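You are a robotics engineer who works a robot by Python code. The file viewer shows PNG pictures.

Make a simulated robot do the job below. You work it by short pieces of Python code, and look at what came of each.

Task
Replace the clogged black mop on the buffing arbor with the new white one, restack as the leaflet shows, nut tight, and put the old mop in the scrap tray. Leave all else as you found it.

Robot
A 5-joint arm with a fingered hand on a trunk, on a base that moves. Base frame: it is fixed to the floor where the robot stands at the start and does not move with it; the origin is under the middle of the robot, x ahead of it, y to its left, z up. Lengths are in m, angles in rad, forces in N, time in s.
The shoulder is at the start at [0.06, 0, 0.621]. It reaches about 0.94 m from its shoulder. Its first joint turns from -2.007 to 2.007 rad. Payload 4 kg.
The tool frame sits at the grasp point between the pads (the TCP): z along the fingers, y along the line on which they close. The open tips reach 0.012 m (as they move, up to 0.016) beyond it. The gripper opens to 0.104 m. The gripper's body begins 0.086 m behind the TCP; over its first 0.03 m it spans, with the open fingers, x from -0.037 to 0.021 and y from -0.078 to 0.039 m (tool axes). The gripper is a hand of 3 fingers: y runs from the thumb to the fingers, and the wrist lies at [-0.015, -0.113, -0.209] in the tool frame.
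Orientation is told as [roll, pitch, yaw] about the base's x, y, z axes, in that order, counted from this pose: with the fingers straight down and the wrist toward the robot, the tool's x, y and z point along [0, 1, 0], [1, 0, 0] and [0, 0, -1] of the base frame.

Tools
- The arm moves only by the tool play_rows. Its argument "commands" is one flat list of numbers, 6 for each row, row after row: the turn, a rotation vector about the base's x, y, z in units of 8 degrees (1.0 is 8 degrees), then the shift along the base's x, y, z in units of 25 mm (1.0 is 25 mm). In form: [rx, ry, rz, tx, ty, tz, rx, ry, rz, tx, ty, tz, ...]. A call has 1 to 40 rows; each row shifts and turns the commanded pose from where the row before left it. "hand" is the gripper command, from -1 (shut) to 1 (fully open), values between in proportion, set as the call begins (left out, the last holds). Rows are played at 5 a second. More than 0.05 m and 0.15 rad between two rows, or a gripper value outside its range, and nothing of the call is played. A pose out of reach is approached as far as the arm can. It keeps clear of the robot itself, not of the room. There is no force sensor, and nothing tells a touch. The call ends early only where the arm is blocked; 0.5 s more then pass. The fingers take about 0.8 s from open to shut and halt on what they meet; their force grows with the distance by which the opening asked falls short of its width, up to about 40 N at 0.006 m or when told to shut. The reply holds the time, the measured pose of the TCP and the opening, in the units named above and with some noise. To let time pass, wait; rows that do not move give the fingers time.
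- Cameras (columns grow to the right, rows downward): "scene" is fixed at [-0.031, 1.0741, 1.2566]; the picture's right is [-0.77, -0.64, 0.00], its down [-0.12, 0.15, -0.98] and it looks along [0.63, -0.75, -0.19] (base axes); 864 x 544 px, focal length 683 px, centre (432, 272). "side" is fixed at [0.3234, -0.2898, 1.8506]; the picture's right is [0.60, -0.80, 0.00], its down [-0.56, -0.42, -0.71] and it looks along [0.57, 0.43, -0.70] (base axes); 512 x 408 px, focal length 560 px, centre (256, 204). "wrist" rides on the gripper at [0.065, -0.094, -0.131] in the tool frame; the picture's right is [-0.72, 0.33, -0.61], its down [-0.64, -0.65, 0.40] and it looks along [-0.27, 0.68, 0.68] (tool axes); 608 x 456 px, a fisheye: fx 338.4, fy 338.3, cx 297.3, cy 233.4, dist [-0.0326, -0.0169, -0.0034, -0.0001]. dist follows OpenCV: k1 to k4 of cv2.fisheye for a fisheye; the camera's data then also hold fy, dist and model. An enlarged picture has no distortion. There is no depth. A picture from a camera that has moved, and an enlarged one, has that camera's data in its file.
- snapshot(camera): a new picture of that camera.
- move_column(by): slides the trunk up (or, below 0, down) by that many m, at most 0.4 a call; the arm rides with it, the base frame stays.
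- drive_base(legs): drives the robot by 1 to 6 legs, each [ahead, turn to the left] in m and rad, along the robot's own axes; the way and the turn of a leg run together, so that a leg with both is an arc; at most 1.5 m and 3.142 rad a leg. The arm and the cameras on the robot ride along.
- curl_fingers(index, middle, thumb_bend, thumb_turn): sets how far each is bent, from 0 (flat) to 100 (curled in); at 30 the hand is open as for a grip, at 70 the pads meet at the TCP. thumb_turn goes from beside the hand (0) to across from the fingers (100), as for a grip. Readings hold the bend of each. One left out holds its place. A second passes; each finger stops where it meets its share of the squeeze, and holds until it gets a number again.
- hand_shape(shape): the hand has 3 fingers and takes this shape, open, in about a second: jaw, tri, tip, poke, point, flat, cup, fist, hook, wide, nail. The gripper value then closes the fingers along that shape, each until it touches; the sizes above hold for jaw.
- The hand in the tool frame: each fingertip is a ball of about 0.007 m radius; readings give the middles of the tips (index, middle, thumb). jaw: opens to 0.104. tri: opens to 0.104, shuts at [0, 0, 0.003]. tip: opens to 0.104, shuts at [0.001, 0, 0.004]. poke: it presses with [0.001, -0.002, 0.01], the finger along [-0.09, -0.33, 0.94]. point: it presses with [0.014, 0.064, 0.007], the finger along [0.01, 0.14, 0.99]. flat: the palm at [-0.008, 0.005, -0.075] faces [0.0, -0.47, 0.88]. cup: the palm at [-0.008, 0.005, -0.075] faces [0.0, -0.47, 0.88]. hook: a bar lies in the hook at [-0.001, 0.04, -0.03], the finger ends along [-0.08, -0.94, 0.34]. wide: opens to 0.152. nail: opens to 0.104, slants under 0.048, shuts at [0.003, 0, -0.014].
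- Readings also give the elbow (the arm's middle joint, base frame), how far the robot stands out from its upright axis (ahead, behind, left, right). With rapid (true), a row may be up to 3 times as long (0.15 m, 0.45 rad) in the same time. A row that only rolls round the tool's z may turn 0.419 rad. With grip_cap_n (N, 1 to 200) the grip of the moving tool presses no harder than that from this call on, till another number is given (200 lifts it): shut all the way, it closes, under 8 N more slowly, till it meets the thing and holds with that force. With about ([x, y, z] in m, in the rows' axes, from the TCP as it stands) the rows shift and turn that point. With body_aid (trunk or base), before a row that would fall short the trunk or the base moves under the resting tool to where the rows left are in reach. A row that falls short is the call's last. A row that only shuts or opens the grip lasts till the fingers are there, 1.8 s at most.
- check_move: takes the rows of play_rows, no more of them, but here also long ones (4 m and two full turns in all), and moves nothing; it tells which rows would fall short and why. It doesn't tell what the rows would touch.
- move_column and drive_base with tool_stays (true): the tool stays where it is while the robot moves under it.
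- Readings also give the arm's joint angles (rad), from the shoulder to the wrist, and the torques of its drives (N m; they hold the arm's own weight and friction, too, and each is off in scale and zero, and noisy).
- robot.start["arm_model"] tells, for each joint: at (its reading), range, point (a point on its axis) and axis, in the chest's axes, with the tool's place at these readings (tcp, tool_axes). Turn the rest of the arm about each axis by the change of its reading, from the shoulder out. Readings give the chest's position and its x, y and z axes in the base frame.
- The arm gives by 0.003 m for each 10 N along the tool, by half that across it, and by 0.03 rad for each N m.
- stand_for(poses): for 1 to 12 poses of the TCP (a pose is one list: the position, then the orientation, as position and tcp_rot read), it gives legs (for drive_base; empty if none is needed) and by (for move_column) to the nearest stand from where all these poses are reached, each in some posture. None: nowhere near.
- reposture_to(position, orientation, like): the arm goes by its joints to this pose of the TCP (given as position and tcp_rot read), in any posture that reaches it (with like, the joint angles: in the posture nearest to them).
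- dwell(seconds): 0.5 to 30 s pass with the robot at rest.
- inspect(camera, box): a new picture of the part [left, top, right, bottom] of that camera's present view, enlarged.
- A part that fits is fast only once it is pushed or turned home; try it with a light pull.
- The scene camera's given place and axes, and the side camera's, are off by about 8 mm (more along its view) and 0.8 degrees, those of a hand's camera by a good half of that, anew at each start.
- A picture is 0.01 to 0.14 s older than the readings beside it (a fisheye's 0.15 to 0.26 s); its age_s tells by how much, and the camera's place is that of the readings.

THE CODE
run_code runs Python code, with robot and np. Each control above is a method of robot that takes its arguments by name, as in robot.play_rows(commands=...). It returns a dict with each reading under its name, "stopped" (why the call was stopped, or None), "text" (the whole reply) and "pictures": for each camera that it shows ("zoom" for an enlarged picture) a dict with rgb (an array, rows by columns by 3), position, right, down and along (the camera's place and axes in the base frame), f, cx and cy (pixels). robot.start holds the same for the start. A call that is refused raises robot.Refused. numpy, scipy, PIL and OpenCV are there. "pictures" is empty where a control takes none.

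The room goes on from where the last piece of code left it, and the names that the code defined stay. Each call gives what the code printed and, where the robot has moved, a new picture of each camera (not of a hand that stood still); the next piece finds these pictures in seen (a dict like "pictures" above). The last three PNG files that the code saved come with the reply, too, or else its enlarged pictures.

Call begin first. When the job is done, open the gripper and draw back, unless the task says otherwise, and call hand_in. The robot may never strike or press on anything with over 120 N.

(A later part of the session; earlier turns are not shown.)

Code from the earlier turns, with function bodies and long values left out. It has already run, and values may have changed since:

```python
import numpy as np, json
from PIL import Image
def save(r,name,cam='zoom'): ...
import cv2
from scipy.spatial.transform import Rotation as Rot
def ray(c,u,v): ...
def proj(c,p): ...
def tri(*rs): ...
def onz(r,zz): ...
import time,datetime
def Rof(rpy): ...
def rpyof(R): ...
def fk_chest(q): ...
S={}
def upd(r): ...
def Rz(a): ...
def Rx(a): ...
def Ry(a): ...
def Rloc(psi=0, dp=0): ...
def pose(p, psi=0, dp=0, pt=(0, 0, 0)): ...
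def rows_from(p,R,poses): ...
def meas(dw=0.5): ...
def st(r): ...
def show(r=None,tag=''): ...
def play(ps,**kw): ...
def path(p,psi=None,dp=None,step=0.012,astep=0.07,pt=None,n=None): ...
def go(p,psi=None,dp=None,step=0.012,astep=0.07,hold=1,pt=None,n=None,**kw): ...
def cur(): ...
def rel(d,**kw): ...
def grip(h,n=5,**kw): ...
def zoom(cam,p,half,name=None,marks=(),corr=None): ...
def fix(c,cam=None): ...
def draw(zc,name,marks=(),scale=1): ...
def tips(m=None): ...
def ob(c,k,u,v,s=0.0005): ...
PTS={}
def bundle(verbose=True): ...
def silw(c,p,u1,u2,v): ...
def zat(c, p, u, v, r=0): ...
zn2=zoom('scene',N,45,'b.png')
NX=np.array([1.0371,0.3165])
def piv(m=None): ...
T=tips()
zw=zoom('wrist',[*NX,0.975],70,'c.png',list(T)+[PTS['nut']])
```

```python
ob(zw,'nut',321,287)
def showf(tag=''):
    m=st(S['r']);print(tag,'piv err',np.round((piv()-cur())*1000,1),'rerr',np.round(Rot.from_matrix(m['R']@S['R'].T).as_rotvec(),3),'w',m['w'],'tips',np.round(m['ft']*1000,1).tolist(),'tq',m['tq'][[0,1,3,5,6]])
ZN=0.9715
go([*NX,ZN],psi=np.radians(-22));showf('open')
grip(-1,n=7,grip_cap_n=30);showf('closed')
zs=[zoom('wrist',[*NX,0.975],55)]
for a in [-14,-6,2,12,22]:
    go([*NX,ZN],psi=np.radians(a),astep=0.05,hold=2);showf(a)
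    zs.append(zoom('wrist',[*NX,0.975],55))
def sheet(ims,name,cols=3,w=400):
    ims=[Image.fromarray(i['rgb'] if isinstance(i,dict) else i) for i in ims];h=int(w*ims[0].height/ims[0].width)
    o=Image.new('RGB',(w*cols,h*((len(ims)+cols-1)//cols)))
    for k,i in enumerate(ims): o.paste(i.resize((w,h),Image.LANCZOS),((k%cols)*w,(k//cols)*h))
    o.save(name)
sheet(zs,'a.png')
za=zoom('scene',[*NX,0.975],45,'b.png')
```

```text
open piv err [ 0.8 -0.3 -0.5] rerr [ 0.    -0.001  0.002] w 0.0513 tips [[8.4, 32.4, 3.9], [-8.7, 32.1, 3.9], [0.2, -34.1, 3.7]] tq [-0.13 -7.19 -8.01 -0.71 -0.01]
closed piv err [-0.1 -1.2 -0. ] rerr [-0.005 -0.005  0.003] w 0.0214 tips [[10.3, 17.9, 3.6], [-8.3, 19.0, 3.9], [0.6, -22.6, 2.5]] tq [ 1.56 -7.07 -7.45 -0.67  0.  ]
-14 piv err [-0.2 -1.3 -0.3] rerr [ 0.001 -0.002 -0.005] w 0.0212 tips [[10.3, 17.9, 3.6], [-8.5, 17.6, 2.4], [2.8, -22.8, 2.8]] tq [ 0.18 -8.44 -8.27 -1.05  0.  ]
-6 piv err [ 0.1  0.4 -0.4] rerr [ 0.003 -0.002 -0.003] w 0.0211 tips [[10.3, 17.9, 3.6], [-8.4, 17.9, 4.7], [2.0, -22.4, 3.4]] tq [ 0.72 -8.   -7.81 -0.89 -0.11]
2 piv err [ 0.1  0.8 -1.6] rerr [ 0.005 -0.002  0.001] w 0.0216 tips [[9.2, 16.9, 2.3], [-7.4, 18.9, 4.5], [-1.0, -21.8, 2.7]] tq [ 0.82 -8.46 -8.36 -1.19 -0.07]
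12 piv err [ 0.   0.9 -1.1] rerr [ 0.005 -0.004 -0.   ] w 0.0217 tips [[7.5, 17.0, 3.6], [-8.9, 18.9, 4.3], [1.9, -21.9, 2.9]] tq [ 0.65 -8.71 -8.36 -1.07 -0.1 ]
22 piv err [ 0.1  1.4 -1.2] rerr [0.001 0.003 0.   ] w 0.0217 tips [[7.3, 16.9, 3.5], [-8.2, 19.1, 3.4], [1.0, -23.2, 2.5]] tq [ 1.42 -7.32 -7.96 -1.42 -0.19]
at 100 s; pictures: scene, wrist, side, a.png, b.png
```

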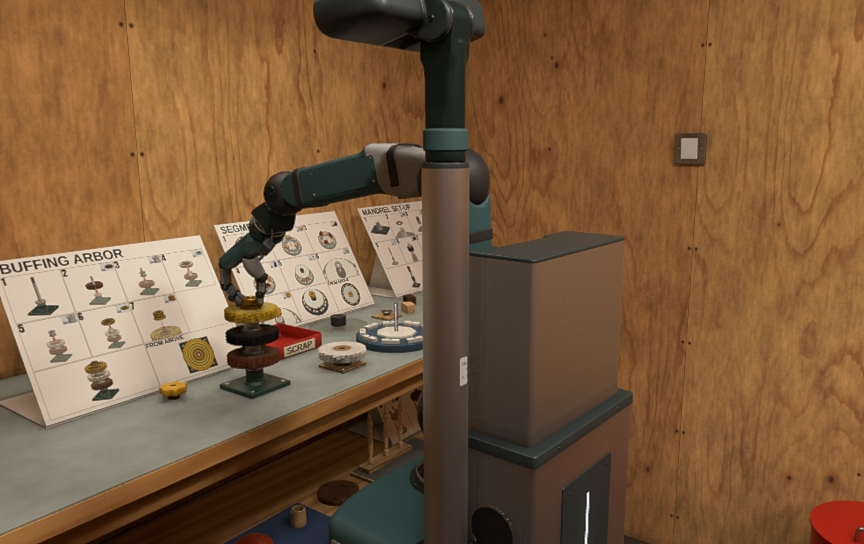

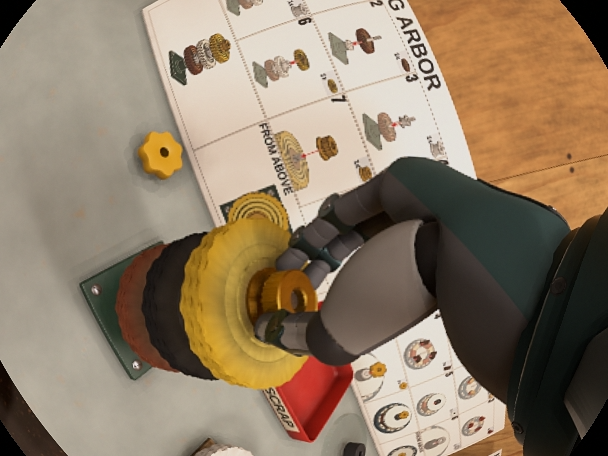

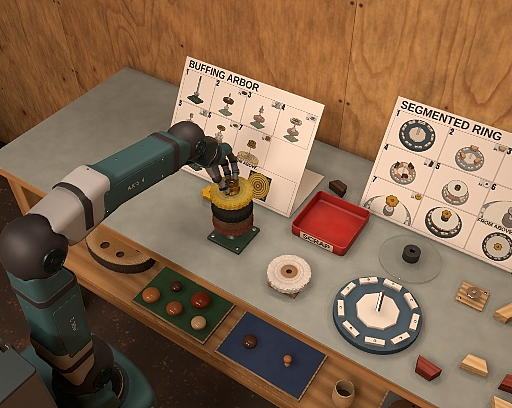

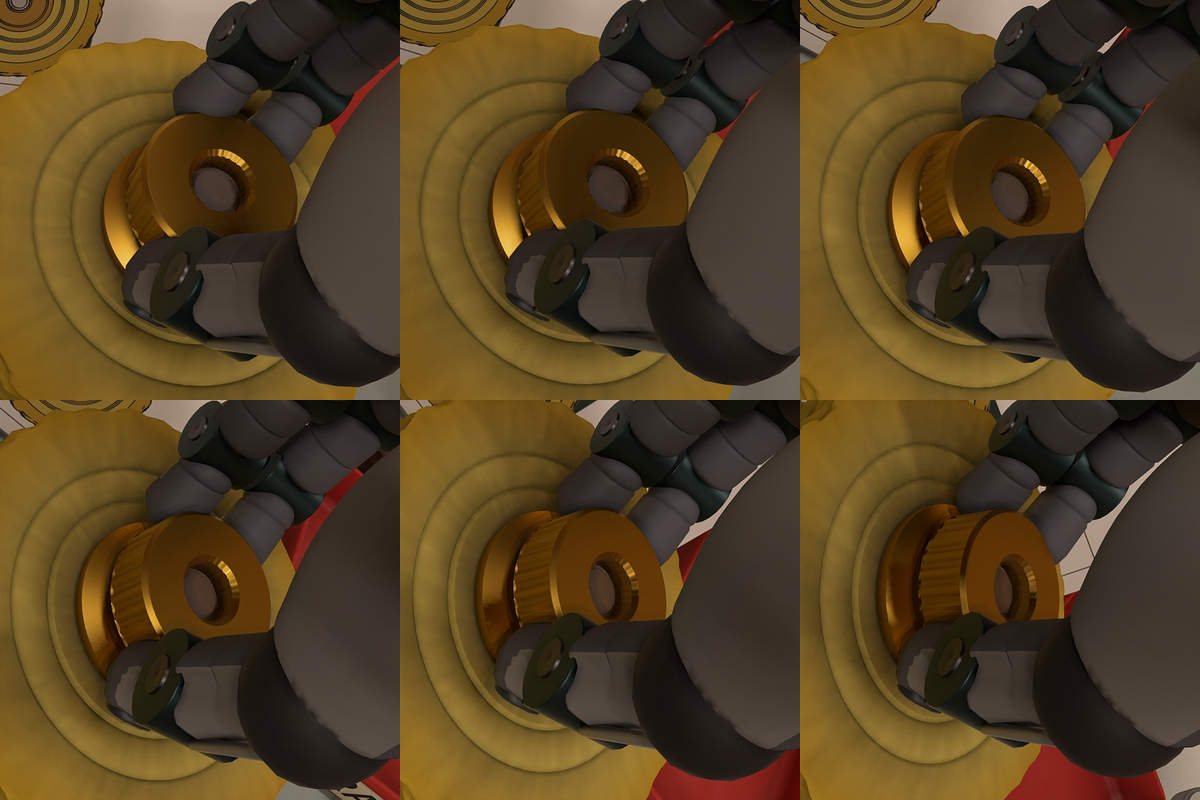

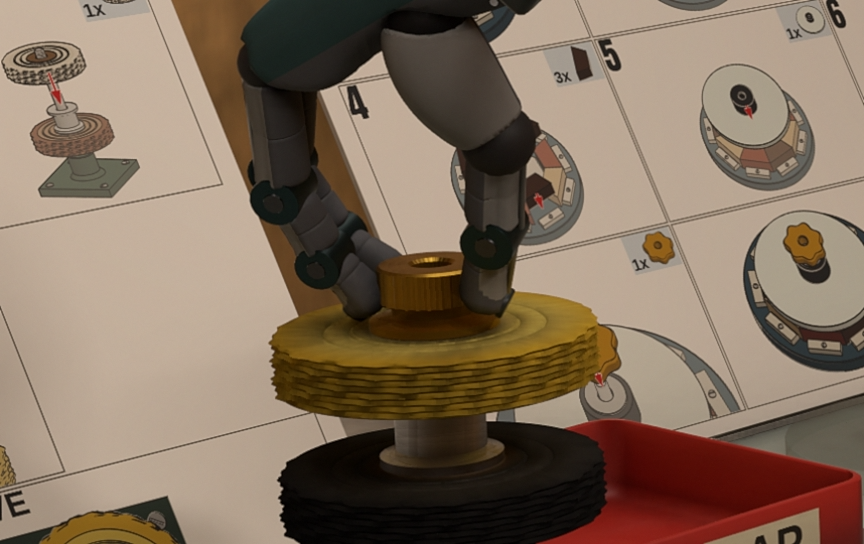

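```python
# reference: zn2 was taken before any turning
def gray(c): return cv2.cvtColor(c['rgb'],cv2.COLOR_RGB2GRAY).astype(np.float32)
REF=zn2
def nut_rise(c,ref=REF):
    u,v=proj(fix(ref),PTS['nut']);u=int(round(u));v=int(round(v))
    t=ref['rgb'][v-11:v+17,u-30:u+26].astype(np.float32)
    uu,vv=proj(fix(c),PTS['nut'])-proj(fix(ref),PTS['nut'])+np.array([u,v])
    x0=int(uu)-30-15;y0=int(vv)-11-75
    res=cv2.matchTemplate(c['rgb'][y0:y0+28+90,x0:x0+56+30].astype(np.float32),t,cv2.TM_CCOEFF_NORMED)
    j,i=np.unravel_index(res.argmax(),res.shape)
    def sp(a,b,cc): return 0.5*(a-cc)/(a-2*b+cc)
    dj=sp(res[j-1,i],res[j,i],res[j+1,i]) if 0<j<res.shape[0]-1 else 0
    di=sp(res[j,i-1],res[j,i],res[j,i+1]) if 0<i<res.shape[1]-1 else 0
    du=x0+i+di+30-uu;dv=y0+j+dj+11-vv
    k=(proj(fix(c),PTS['nut']+[0,0,0.001])-proj(fix(c),PTS['nut']))
    return round(float(dv/k[1]),2),round(float((du-k[0]*dv/k[1])/abs(k[1])),2),round(float(res.max()),2)
def nz(): 
    c=zoom('scene',[*NX,0.975],45);S['c']=c;return nut_rise(c)
print(nut_rise(za))
grip(-0.05,n=4);print(nz())
def stroke(a0,a1,zc,dz=0,cap=25,verbose=True):
    go([*NX,zc],psi=np.radians(a0),astep=0.13,hold=1)
    grip(-1,n=5,grip_cap_n=cap);w0=S['r']['grip_width']
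    go([*NX,zc+dz],psi=np.radians(a1),astep=0.09,hold=1)
    if verbose: showf('  end')
    grip(-0.05,n=4)
for k in range(4):
    stroke(-25,25,0.9725);print(k,nz())
draw(S['c'],'a.png')
```

```text
(0.25, 0.86, 0.84)
(0.24, 0.62, 0.84)
  end piv err [-1.6  2.9 -0.3] rerr [0.003 0.001 0.002] w 0.0231 tips [[8.1, 16.3, 3.2], [-8.9, 19.5, 4.6], [-0.6, -24.1, 2.5]] tq [ 0.23 -8.18 -8.49 -1.55 -0.15]
0 (0.42, -0.07, 0.83)
  end piv err [-1.3  1.3 -1. ] rerr [ 0.005  0.003 -0.001] w 0.0227 tips [[8.9, 15.6, 2.9], [-7.7, 20.0, 4.4], [1.5, -21.9, 2.8]] tq [ 0.91 -7.66 -8.98 -2.18 -0.16]
1 (0.66, -0.26, 0.87)
  end piv err [-1.4  2.9  0.5] rerr [ 0.004  0.002 -0.001] w 0.0241 tips [[9.1, 16.7, 3.1], [-9.0, 19.3, 3.7], [0.3, -20.2, 3.0]] tq [ 1.14 -7.49 -9.94 -2.65 -0.26]
2 (0.92, -0.17, 0.9)
  end piv err [-1.4  2.5 -0.6] rerr [0.004 0.003 0.003] w 0.025 tips [[8.9, 16.3, 3.0], [-10.0, 18.6, 4.2], [2.9, -21.6, 1.9]] tq [ 0.97 -7.85 -9.75 -2.27 -0.17]
3 (1.17, 0.43, 0.86)
at 141 s; pictures: scene, wrist, side, a.png
```

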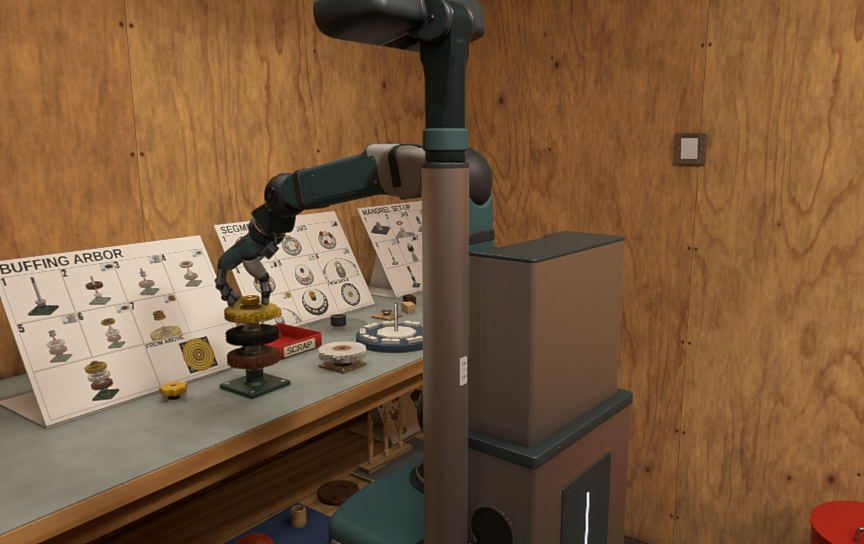

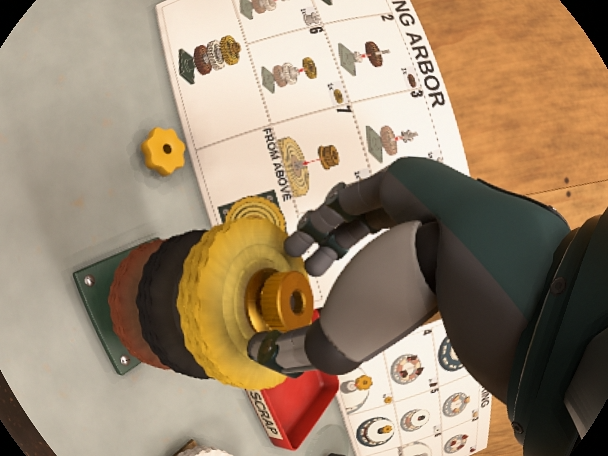

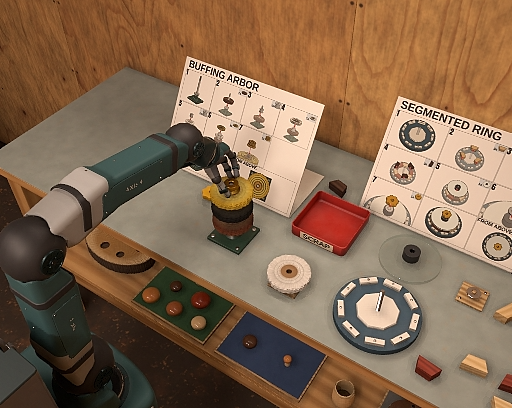

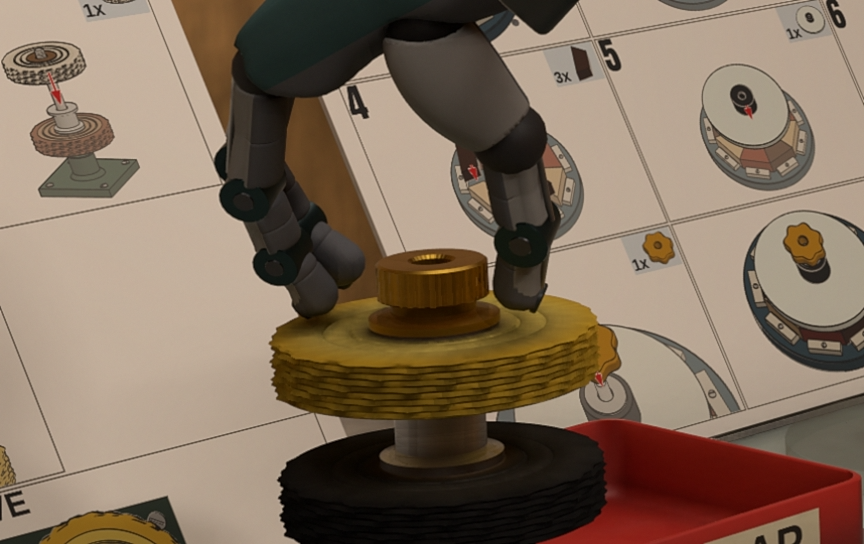

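```python
LOG=[]
def unscrew(n,cap=12,a=25,upto=99):
    h=nz()[0]
    for k in range(n):
        stroke(-a,a,0.9720+h/1000,dz=0.0002,cap=cap,verbose=False)
        h2,du,sc=nz();LOG.append((h2,du,sc));print(k,h2,round(h2-h,2),du,sc)
        if sc<0.7 or abs(du)>1.5 or h2-h<0.06 or h2-h>0.6 or h2>upto: print('halt');break
        h=h2
t0=time.time();unscrew(14);print(time.time()-t0)
draw(S['c'],'a.png');show()
```

```text
0 1.31 0.14 -0.48 0.86
1 1.62 0.31 0.41 0.89
2 1.88 0.26 0.84 0.86
3 2.0 0.12 -0.34 0.85
4 2.27 0.27 0.07 0.9
5 2.53 0.26 0.4 0.9
6 2.63 0.1 -0.67 0.88
7 2.9 0.27 -0.16 0.9
8 3.19 0.29 0.73 0.89
9 3.28 0.09 -0.38 0.87
10 3.52 0.24 0.18 0.9
11 3.79 0.27 1.03 0.88
12 3.87 0.08 0.15 0.9
13 4.11 0.24 0.35 0.91
225.32784605026245
 p [1.037  0.3255 0.9798] err mm [0.5 7.9 0.5] rerr [ 0.015 -0.    -0.001] w 0.05 bend [51.0, 51.0, 51.0, 100.0] tq [ 0.03 -7.87 -7.72 -0.73  0.06] stop None
at 281 s; pictures: scene, wrist, side, a.png
```

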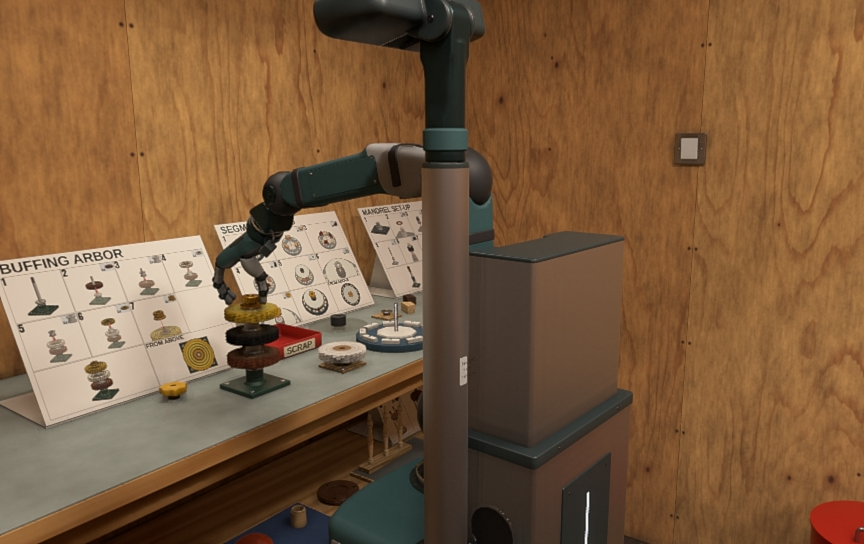

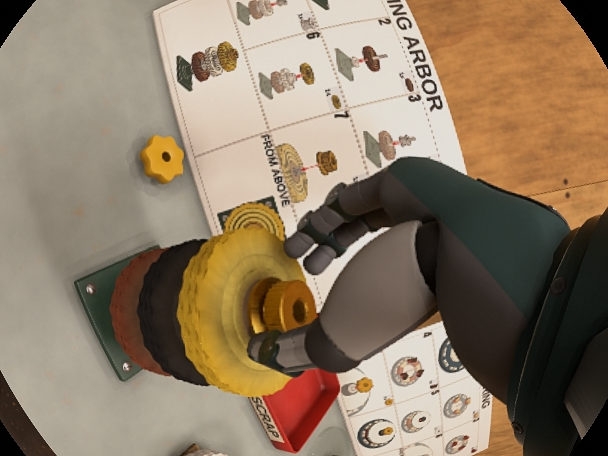

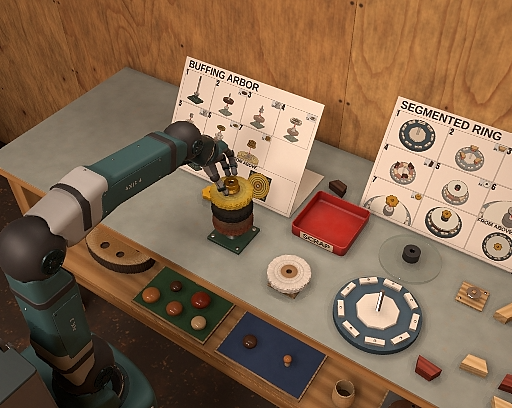

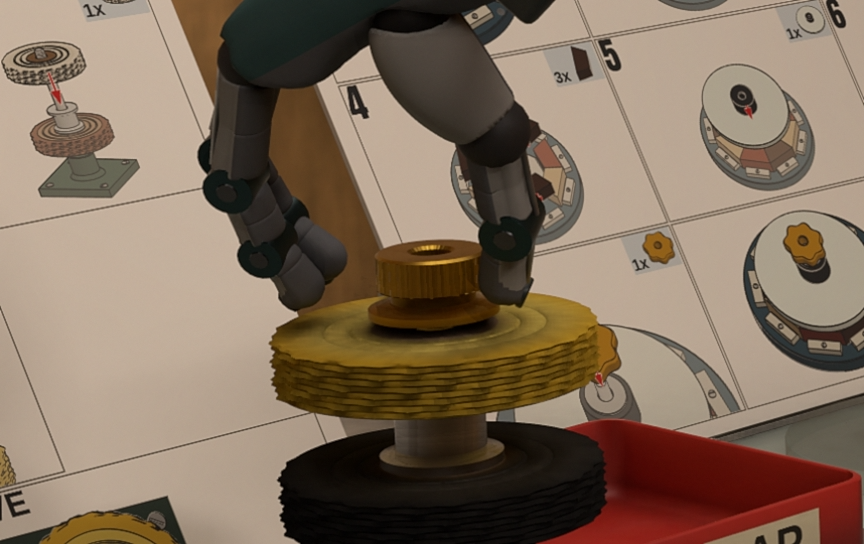

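```python
def sync(g=0.6,gr=0.6):
    m=st(S['r']);e=m['p']-S['p'];rv=Rot.from_matrix(m['R']@S['R'].T).as_rotvec()
    S['p']=S['p']+g*e;S['R']=Rot.from_rotvec(gr*rv).as_matrix()@S['R']
    return np.round(e*1000,1),np.round(rv,3)
def nut_rise(c,ref=REF):
    u,v=proj(fix(ref),PTS['nut']);u=int(round(u));v=int(round(v))
    t=ref['rgb'][v-12:v+12,u-36:u+30].astype(np.float32)
    uu,vv=proj(fix(c),PTS['nut'])-proj(fix(ref),PTS['nut'])+np.array([u,v])
    x0=int(uu)-36-15;y0=int(vv)-12-75
    res=cv2.matchTemplate(c['rgb'][y0:y0+24+90,x0:x0+66+30].astype(np.float32),t,cv2.TM_CCOEFF_NORMED)
    j,i=np.unravel_index(res.argmax(),res.shape)
    def sp(a,b,cc): return 0.5*(a-cc)/(a-2*b+cc)
    dj=sp(res[j-1,i],res[j,i],res[j+1,i]) if 0<j<res.shape[0]-1 else 0
    di=sp(res[j,i-1],res[j,i],res[j,i+1]) if 0<i<res.shape[1]-1 else 0
    du=x0+i+di+36-uu;dv=y0+j+dj+12-vv
    k=(proj(fix(c),PTS['nut']+[0,0,0.001])-proj(fix(c),PTS['nut']))
    return round(float(dv/k[1]),2),round(float((du-k[0]*dv/k[1])/abs(k[1])),2),round(float(res.max()),2)
print(nz())
meas();print(sync(1,1))
def stroke(a0,a1,zc,dz=0,cap=25,verbose=True):
    e0=sync(0.3,0.3)
    go([*NX,zc],psi=np.radians(a0),astep=0.135,hold=2)
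    e1=sync(0.3,0.3)
    grip(-1,n=4,grip_cap_n=cap);w0=S['r']['grip_width']
    go([*NX,zc+dz],psi=np.radians(a1),astep=0.11,hold=1)
    S['end']=st(S['r'])
    if verbose: showf('  end')
    grip(-0.05,n=3)
    return e0,e1,w0
def unscrew(n,cap=12,a=27,upto=99):
    h=nz()[0]
    for k in range(n):
        e=stroke(-a,a,0.9720+h/1000,dz=0.0002,cap=cap,verbose=False)
        h2,du,sc=nz();LOG.append((h2,du,sc));print(k,h2,round(h2-h,2),du,sc,e[0][0],e[1][0],e[2],S['end']['tq'][[0,5,6]])
        if sc<0.65 or abs(du)>1.5 or h2-h<0.08 or h2-h>0.6 or h2>upto: print('halt');break
        h=h2
t0=time.time();unscrew(10);print(time.time()-t0)
draw(S['c'],'a.png');show()
```

```text
(4.09, 0.18, 0.95)
(array([0.5, 7.9, 0.5]), array([ 0.015, -0.   , -0.001]))
0 4.21 0.12 -1.36 0.95 [0. 0. 0.] [-0.4 -0.1 -0.9] 0.0273 [-0.24 -0.96 -0.06]
1 4.53 0.32 -0.56 0.96 [-0.7  0.8 -1. ] [-0.   2.2 -0.9] 0.0282 [-0.08 -1.19 -0.07]
2 4.83 0.3 0.01 0.96 [0.2 0.2 0.4] [-0.  -0.3 -2.2] 0.0288 [-0.45 -1.84 -0.09]
3 5.09 0.26 -0.16 0.95 [0.1 0.4 0. ] [ 0.9  0.8 -0.1] 0.0269 [ 0.95 -1.48 -0.09]
4 5.26 0.17 -1.03 0.94 [ 0.1 -0.9  0.5] [-0.8 -1.2 -0.4] 0.027 [-0.36 -1.39 -0.03]
5 5.51 0.25 -1.13 0.95 [-0.5 -1.1  0.3] [0.9 0.5 0.1] 0.0267 [ 0.25 -0.13 -0.05]
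6 5.82 0.31 -0.8 0.96 [-0.1  0.7  0.1] [0.1 0.2 0.8] 0.0263 [ 0.4  -1.03 -0.12]
7 6.13 0.31 0.04 0.95 [-0.4  0.  -0.4] [-0.5 -0.3  0. ] 0.0272 [-0.42 -1.1   0.02]
8 6.37 0.24 -0.35 0.96 [-0.4 -0.2 -1.4] [0.5 0.4 0.6] 0.0247 [ 0.72 -1.02 -0.13]
9 6.56 0.19 -0.67 0.94 [1.5 0.6 0.6] [ 0.5  0.2 -1.7] 0.0264 [ 0.25 -1.04 -0.05]
113.38224840164185
 p [1.0364 0.3191 0.9816] err mm [-0.   1.4 -0.2] rerr [0.001 0.002 0.003] w 0.0491 bend [51.0, 51.0, 51.0, 100.0] tq [-0.14 -7.81 -7.65 -0.74  0.07] stop None
at 371 s; pictures: scene, wrist, side, a.png
```

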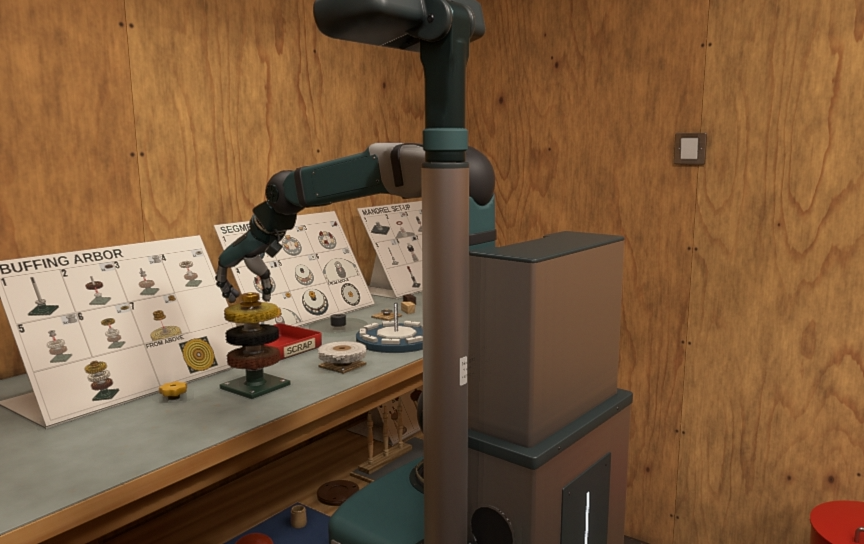

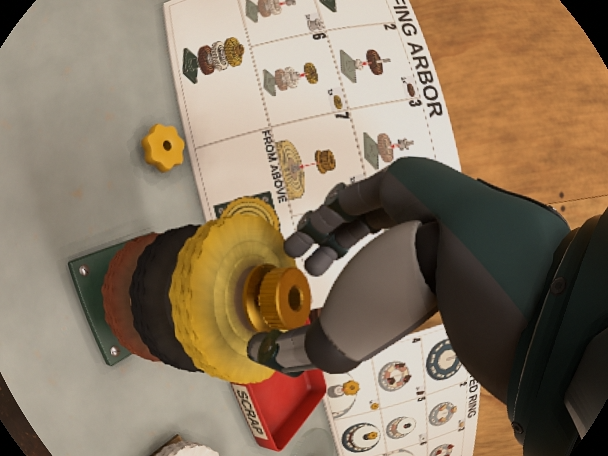

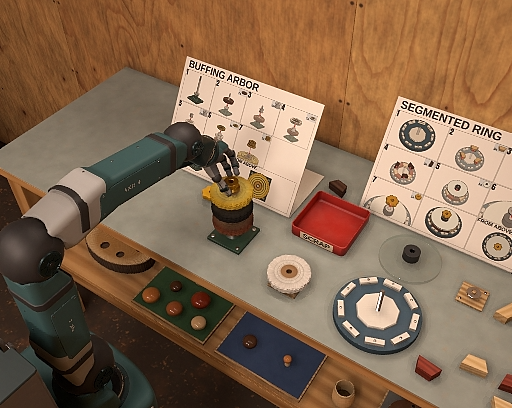

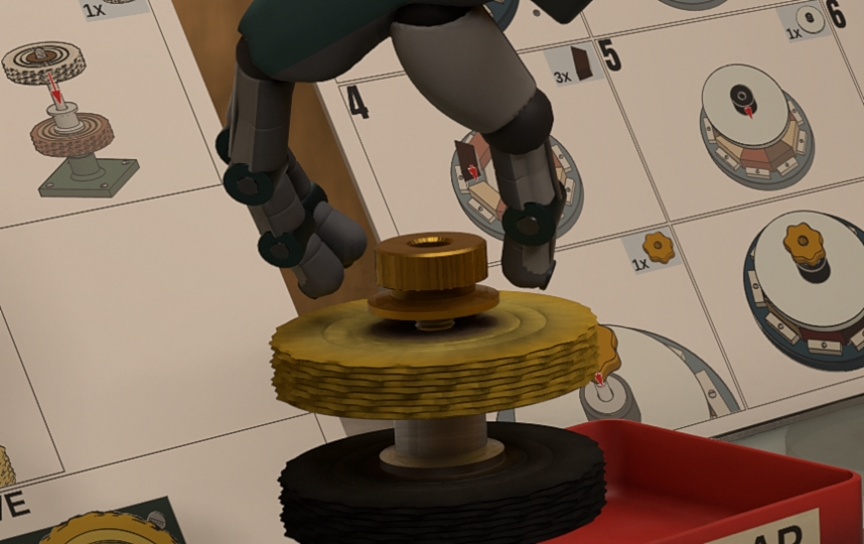

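```python
def unscrew(n,cap=12,a=27,upto=99):
    h=nz()[0]
    for k in range(n):
        zc=0.9720+h/1000
        sync(0.3,0.3);go([*NX,zc],psi=np.radians(-a),astep=0.135,hold=2);sync(0.3,0.3)
        grip(-1,n=4,grip_cap_n=cap);w0=S['r']['grip_width']
        go([*NX,zc+0.0002],psi=np.radians(a),astep=0.11,hold=1);tq=st(S['r'])['tq'][[0,5,6]]
        h2,du,sc=nz();LOG.append((h2,du,sc));print(k,h2,round(h2-h,2),du,sc,w0,tq)
        if sc<0.85 or abs(du)>1.6 or h2-h<0.05 or h2-h>0.6: print('halt, still gripping');return False
        grip(-0.05,n=3);h=h2
        if h2>upto: break
    return True
t0=time.time();unscrew(18,upto=11);print(time.time()-t0)
draw(S['c'],'a.png');show()
```

```text
0 7.01 0.45 1.27 0.87 0.0248 [ 0.36 -0.59 -0.05]
1 9.3 2.29 2.24 0.76 0.0271 [ 0.23 -0.31  0.01]
halt, still gripping
26.853451251983643
 p [1.0364 0.3182 0.9828] err mm [-0.   0.5  0.4] rerr [ 0.001 -0.005  0.004] w 0.0271 bend [61.0, 61.0, 58.0, 100.0] tq [ 0.23 -7.   -6.55 -0.31  0.01] stop None
at 388 s; pictures: scene, wrist, side, a.png
```

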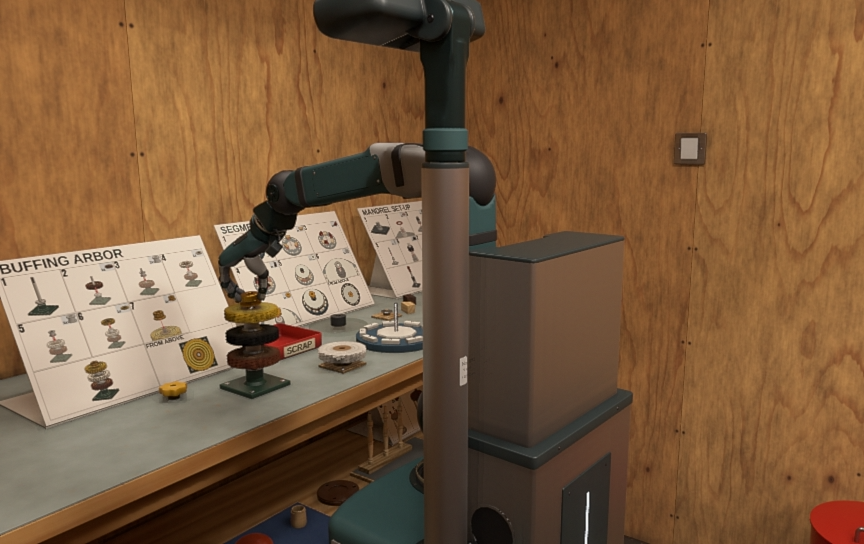

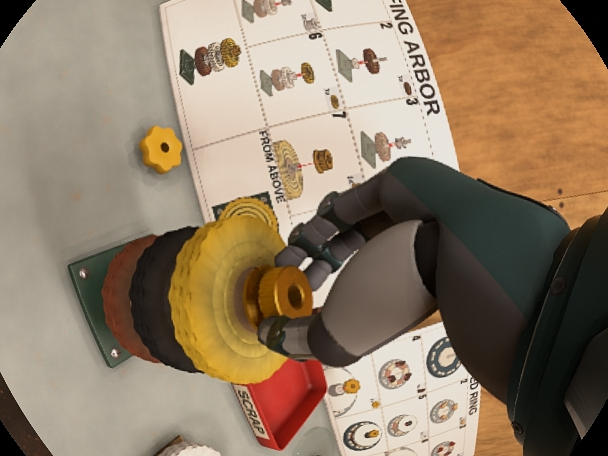

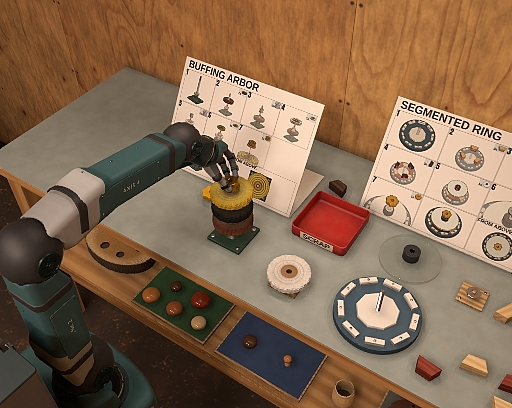

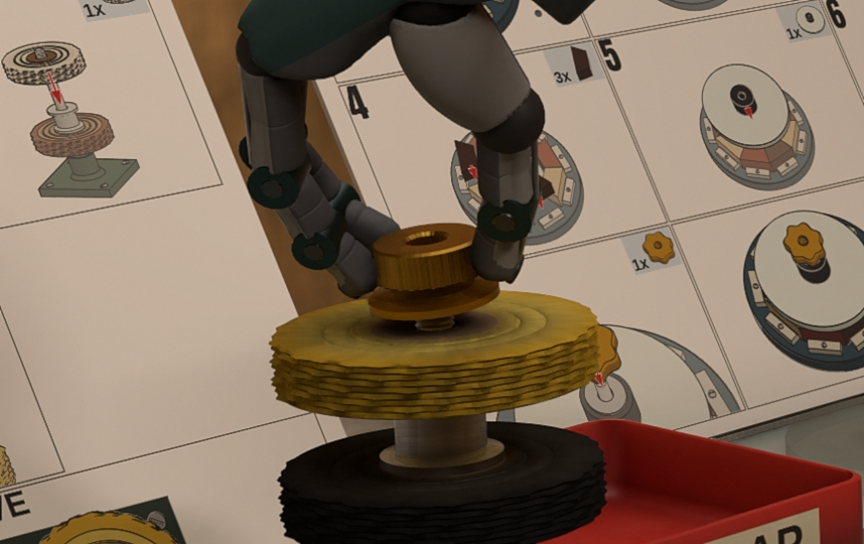

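```python
grip(-0.05,n=4);print(nz());a1=S['c']
sync(0.5,0.5);go([*NX,0.9785],psi=0,hold=2);meas();print(sync(0.5,0.5));go([*NX,0.9785]);print(nz());a2=S['c']
grip(-1,n=6,grip_cap_n=12);showf('grip');print(nz());a3=S['c']
rel([0,0,0.003],step=0.001,hold=2);showf('lift');print(nz());a4=S['c']
sheet([c['rgb'][150:400,280:600] for c in (a1,a2,a3,a4)],'a.png',cols=2,w=600)
```

```text
(7.05, 0.5, 0.96)
(array([-0.3, -0.8,  1.1]), array([-0.003,  0.001,  0.005]))
(7.07, 0.81, 0.79)
grip piv err [-0.4 -0.8 -1. ] rerr [ 0.002  0.002 -0.001] w 0.0263 tips [[8.3, 17.6, 4.4], [-10.0, 19.3, 4.3], [-0.4, -23.1, 2.8]] tq [ 0.46 -9.22 -8.22 -1.12  0.02]
(7.15, -1.16, 0.54)
lift piv err [-0.6  0.  -0.8] rerr [ 0.002 -0.    -0.001] w 0.0259 tips [[8.3, 17.6, 4.4], [-7.8, 19.7, 3.9], [-0.4, -23.1, 2.8]] tq [-0.1  -8.95 -8.   -0.82  0.06]
(9.33, -1.48, 0.5)
at 397 s; pictures: scene, wrist, side, a.png
```

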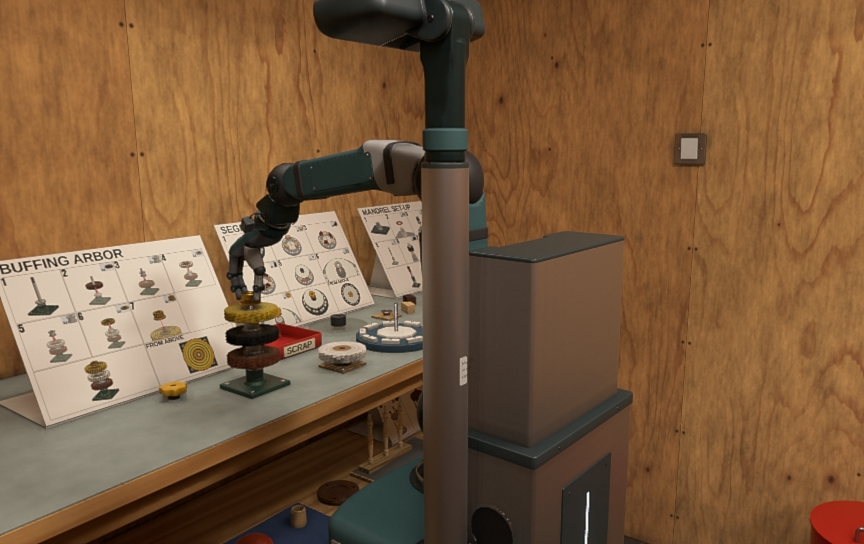

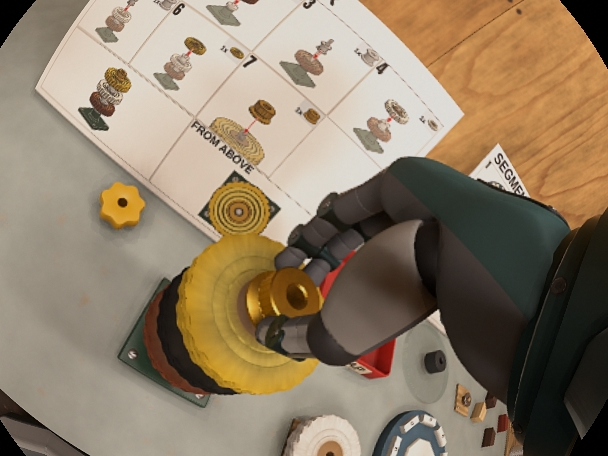

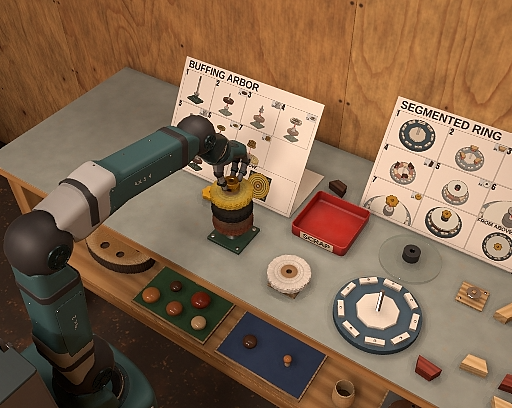

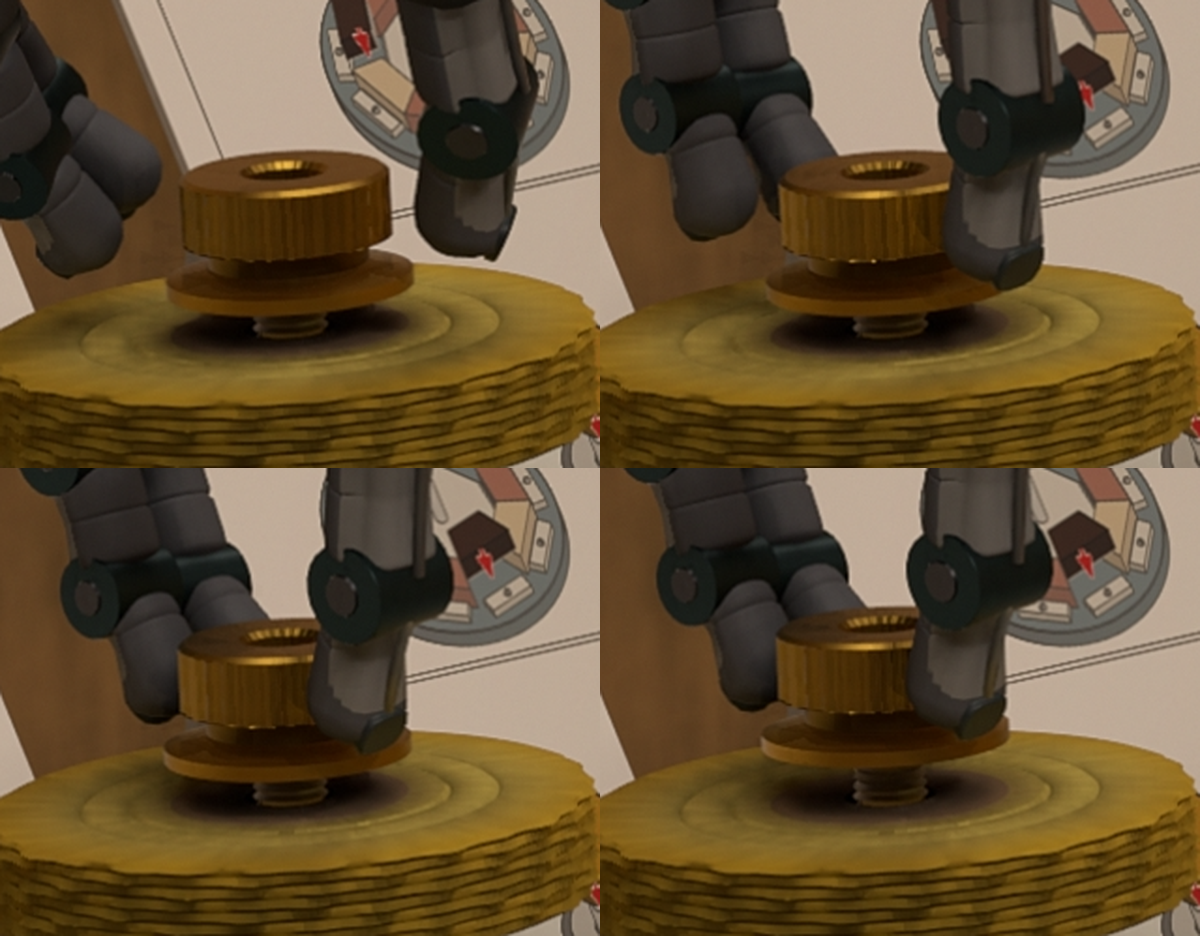

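```python
rel([0,0,0.012],step=0.002,hold=1);showf('lift')
rel([0,0,0.02],step=0.005,hold=2);meas();showf('lift')
za=zoom('scene',[*NX,0.99],45,'a.png');zb=zoom('side',[*NX,0.985],34,'b.png');zw=zoom('wrist',[*NX,1.0],70,'c.png')
NUTHOLD=st(S['r'])
```

```text
lift piv err [ 0.4  0.2 -1.1] rerr [ 0.001  0.002 -0.001] w 0.0264 tips [[8.3, 17.6, 4.4], [-8.9, 19.9, 3.8], [-0.4, -23.1, 2.8]] tq [-0.18 -9.12 -8.02 -0.86  0.07]
lift piv err [ 1.  -1.5 -1. ] rerr [ 0.002 -0.    -0.001] w 0.0264 tips [[8.3, 17.6, 4.4], [-8.9, 19.9, 3.8], [-0.4, -23.1, 2.8]] tq [-0.19 -8.98 -8.11 -0.82  0.07]
at 401 s; pictures: scene, wrist, side, a.png, b.png, c.png
```

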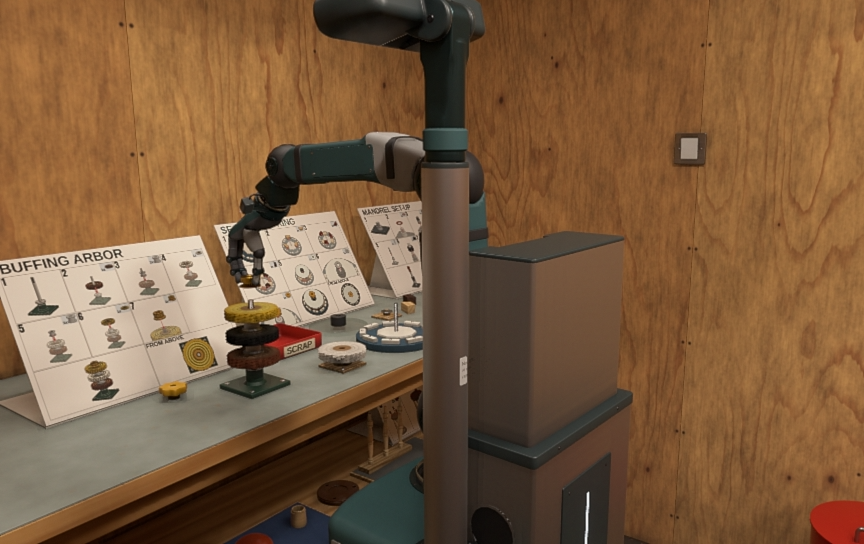

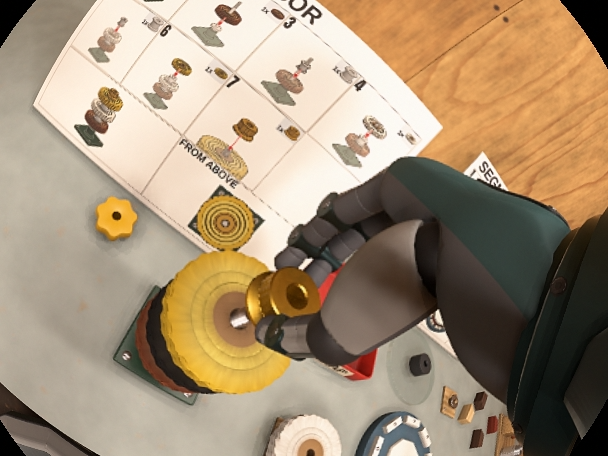

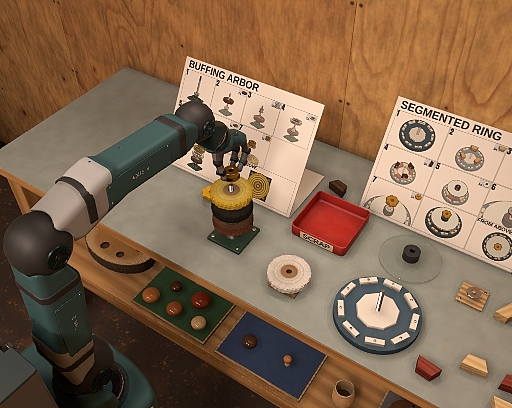

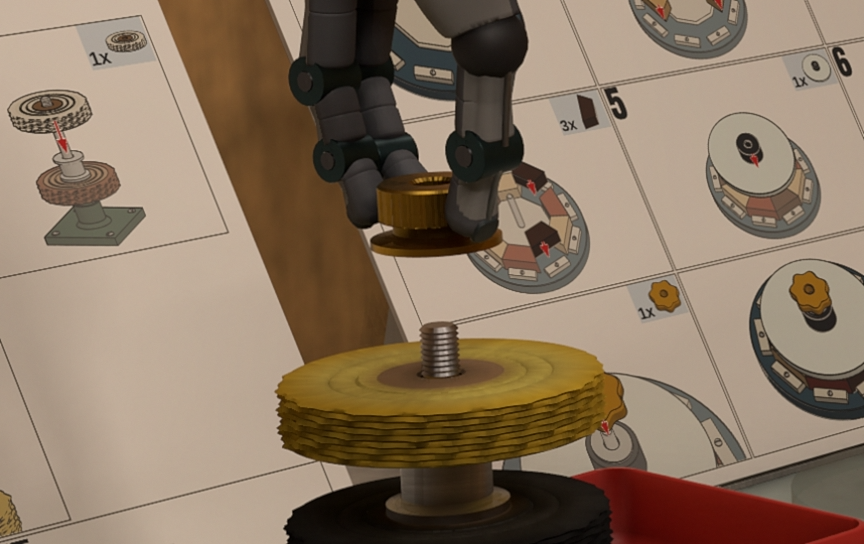

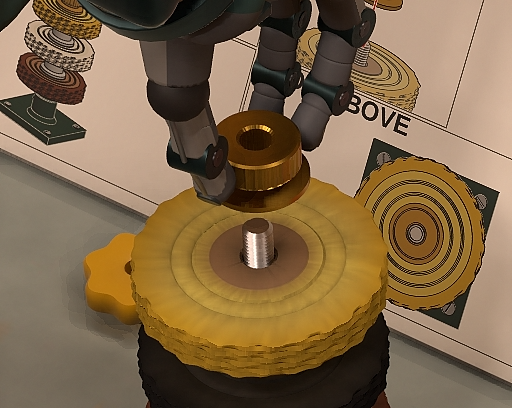

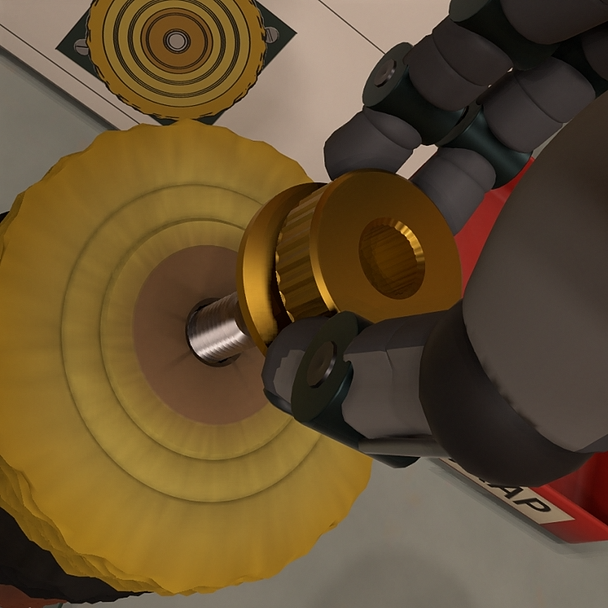

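```python
TIP,e=tri(ray(fix(za),438.5,324.5),ray(fix(zb),257,225));print('tip',TIP,e)
nt,e=tri(ray(fix(za),433,180),ray(fix(zb),258,135),ray(fix(zw),392,258.5));print('nut top',nt,e,nt-piv())
PN=np.array([1.02,0.68]);PY=np.array([1.005,0.555]);PS=np.array([0.955,0.445])
go([*NX,1.03]);go([*PN,1.0],step=0.018);go([*PN,0.835],step=0.015);meas();show();sync(0.5,0.5)
za=zoom('scene',[*PN,0.825],50,'a.png',[[*PN,0.80]]);zw=zoom('wrist',[*PN,0.82],90,'c.png',[[*PN,0.80]])
```

```text
tip [1.0367 0.3165 0.9733] [0.0001, 0.0001]
nut top [1.038  0.3143 1.0197] [0.0007, 0.0005, 0.0008] [-0.0001 -0.0007  0.0072]
 p [1.0202 0.6802 0.8389] err mm [0.2 0.2 0.4] rerr [-0.     0.004 -0.003] w 0.026 bend [62.0, 61.0, 58.0, 100.0] tq [ -0.04 -15.7   -7.78  -0.81   0.06] stop None
at 410 s; pictures: scene, wrist, side, a.png, c.png
```

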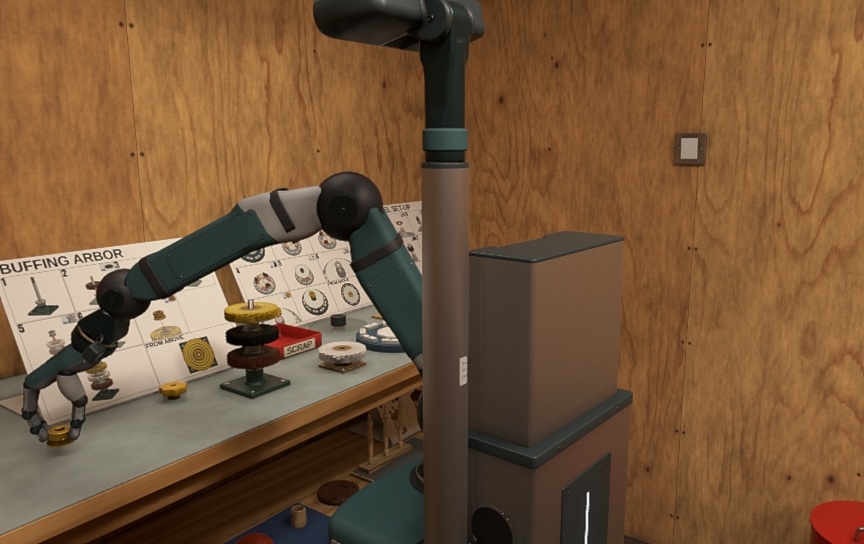

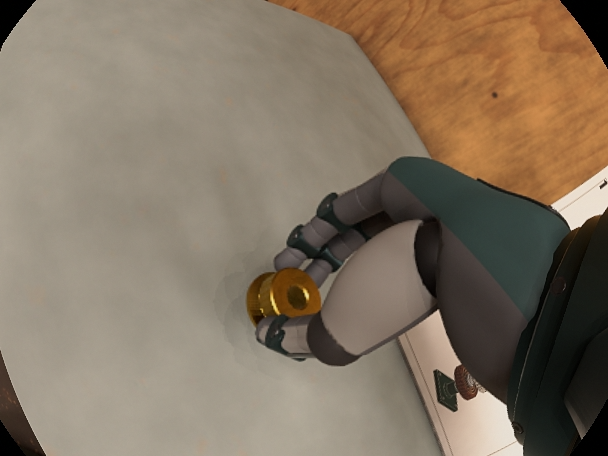

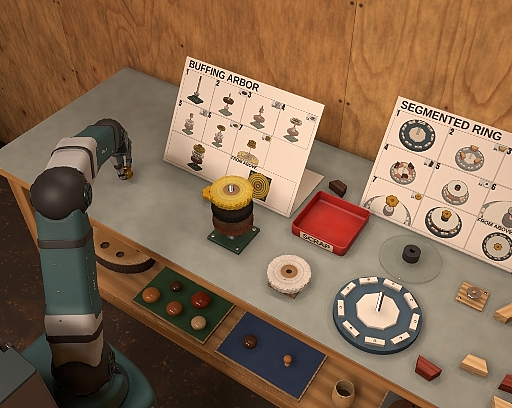

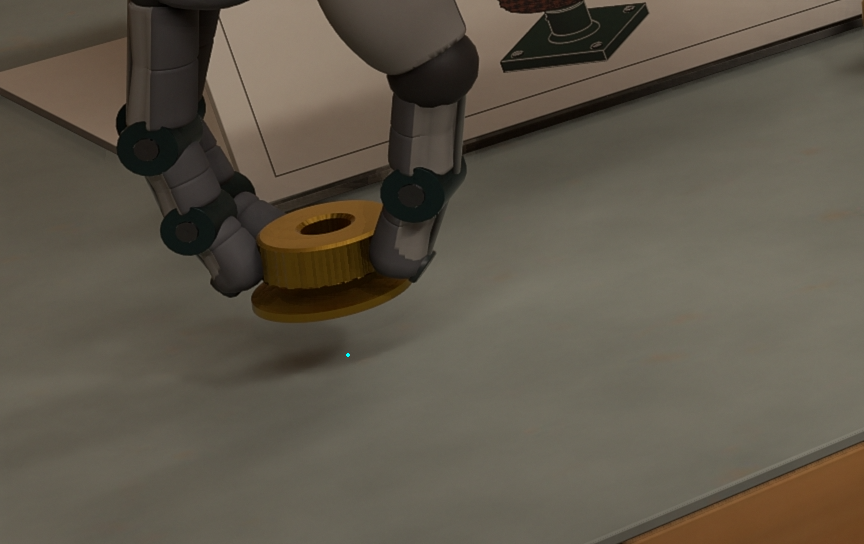

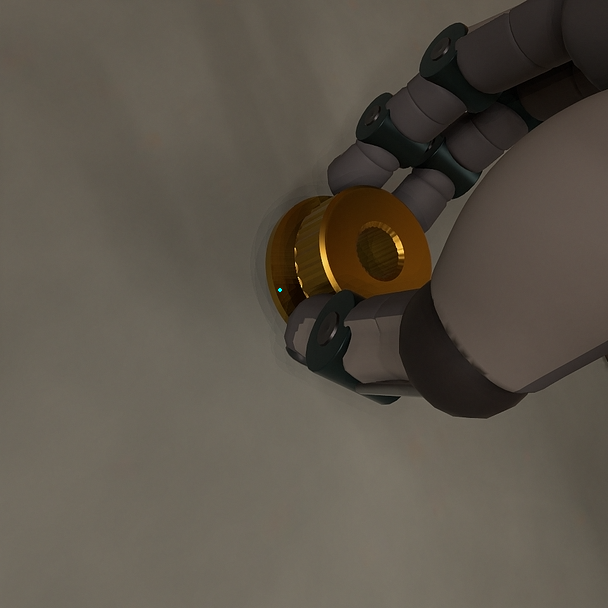

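```python
def touch(xy,z0,z1,dz=0.001,thr=0.22):
    go([*xy,z0],step=0.004,hold=2);m0=meas();t0=m0['tq'];print('z',z0,round(piv()[2],4),t0[[1,3,5]])
    for zz in np.arange(z0-dz,z1-1e-6,-dz):
        go([*xy,zz],hold=2);m=st(S['r']);d=m['tq']-t0
        print('z',round(zz,4),round(piv()[2],4),np.round(d[[0,1,3,5]],2))
        if d[5]>thr: return zz
    return None
touch(PN,0.819,0.812)
za=zoom('scene',[*PN,0.825],50,'a.png',[[*PN,0.80]])
```

```text
z 0.819 0.8191 [-15.26  -7.48  -0.89]
z 0.818 0.8178 [ 0.28 -0.4  -0.16  0.06]
z 0.817 0.815 [ 0.11 -0.85  0.05  0.01]
z 0.816 0.8145 [ 0.34 -0.52 -0.09  0.11]
z 0.815 0.8149 [ 0.36 -0.61 -0.05  0.08]
z 0.814 0.8131 [ 0.36 -0.41 -0.09  0.06]
z 0.813 0.8127 [ 0.46 -0.3   0.2   0.1 ]
z 0.812 0.8128 [0.42 1.3  0.97 0.43]
at 417 s; pictures: scene, wrist, side, a.png
```

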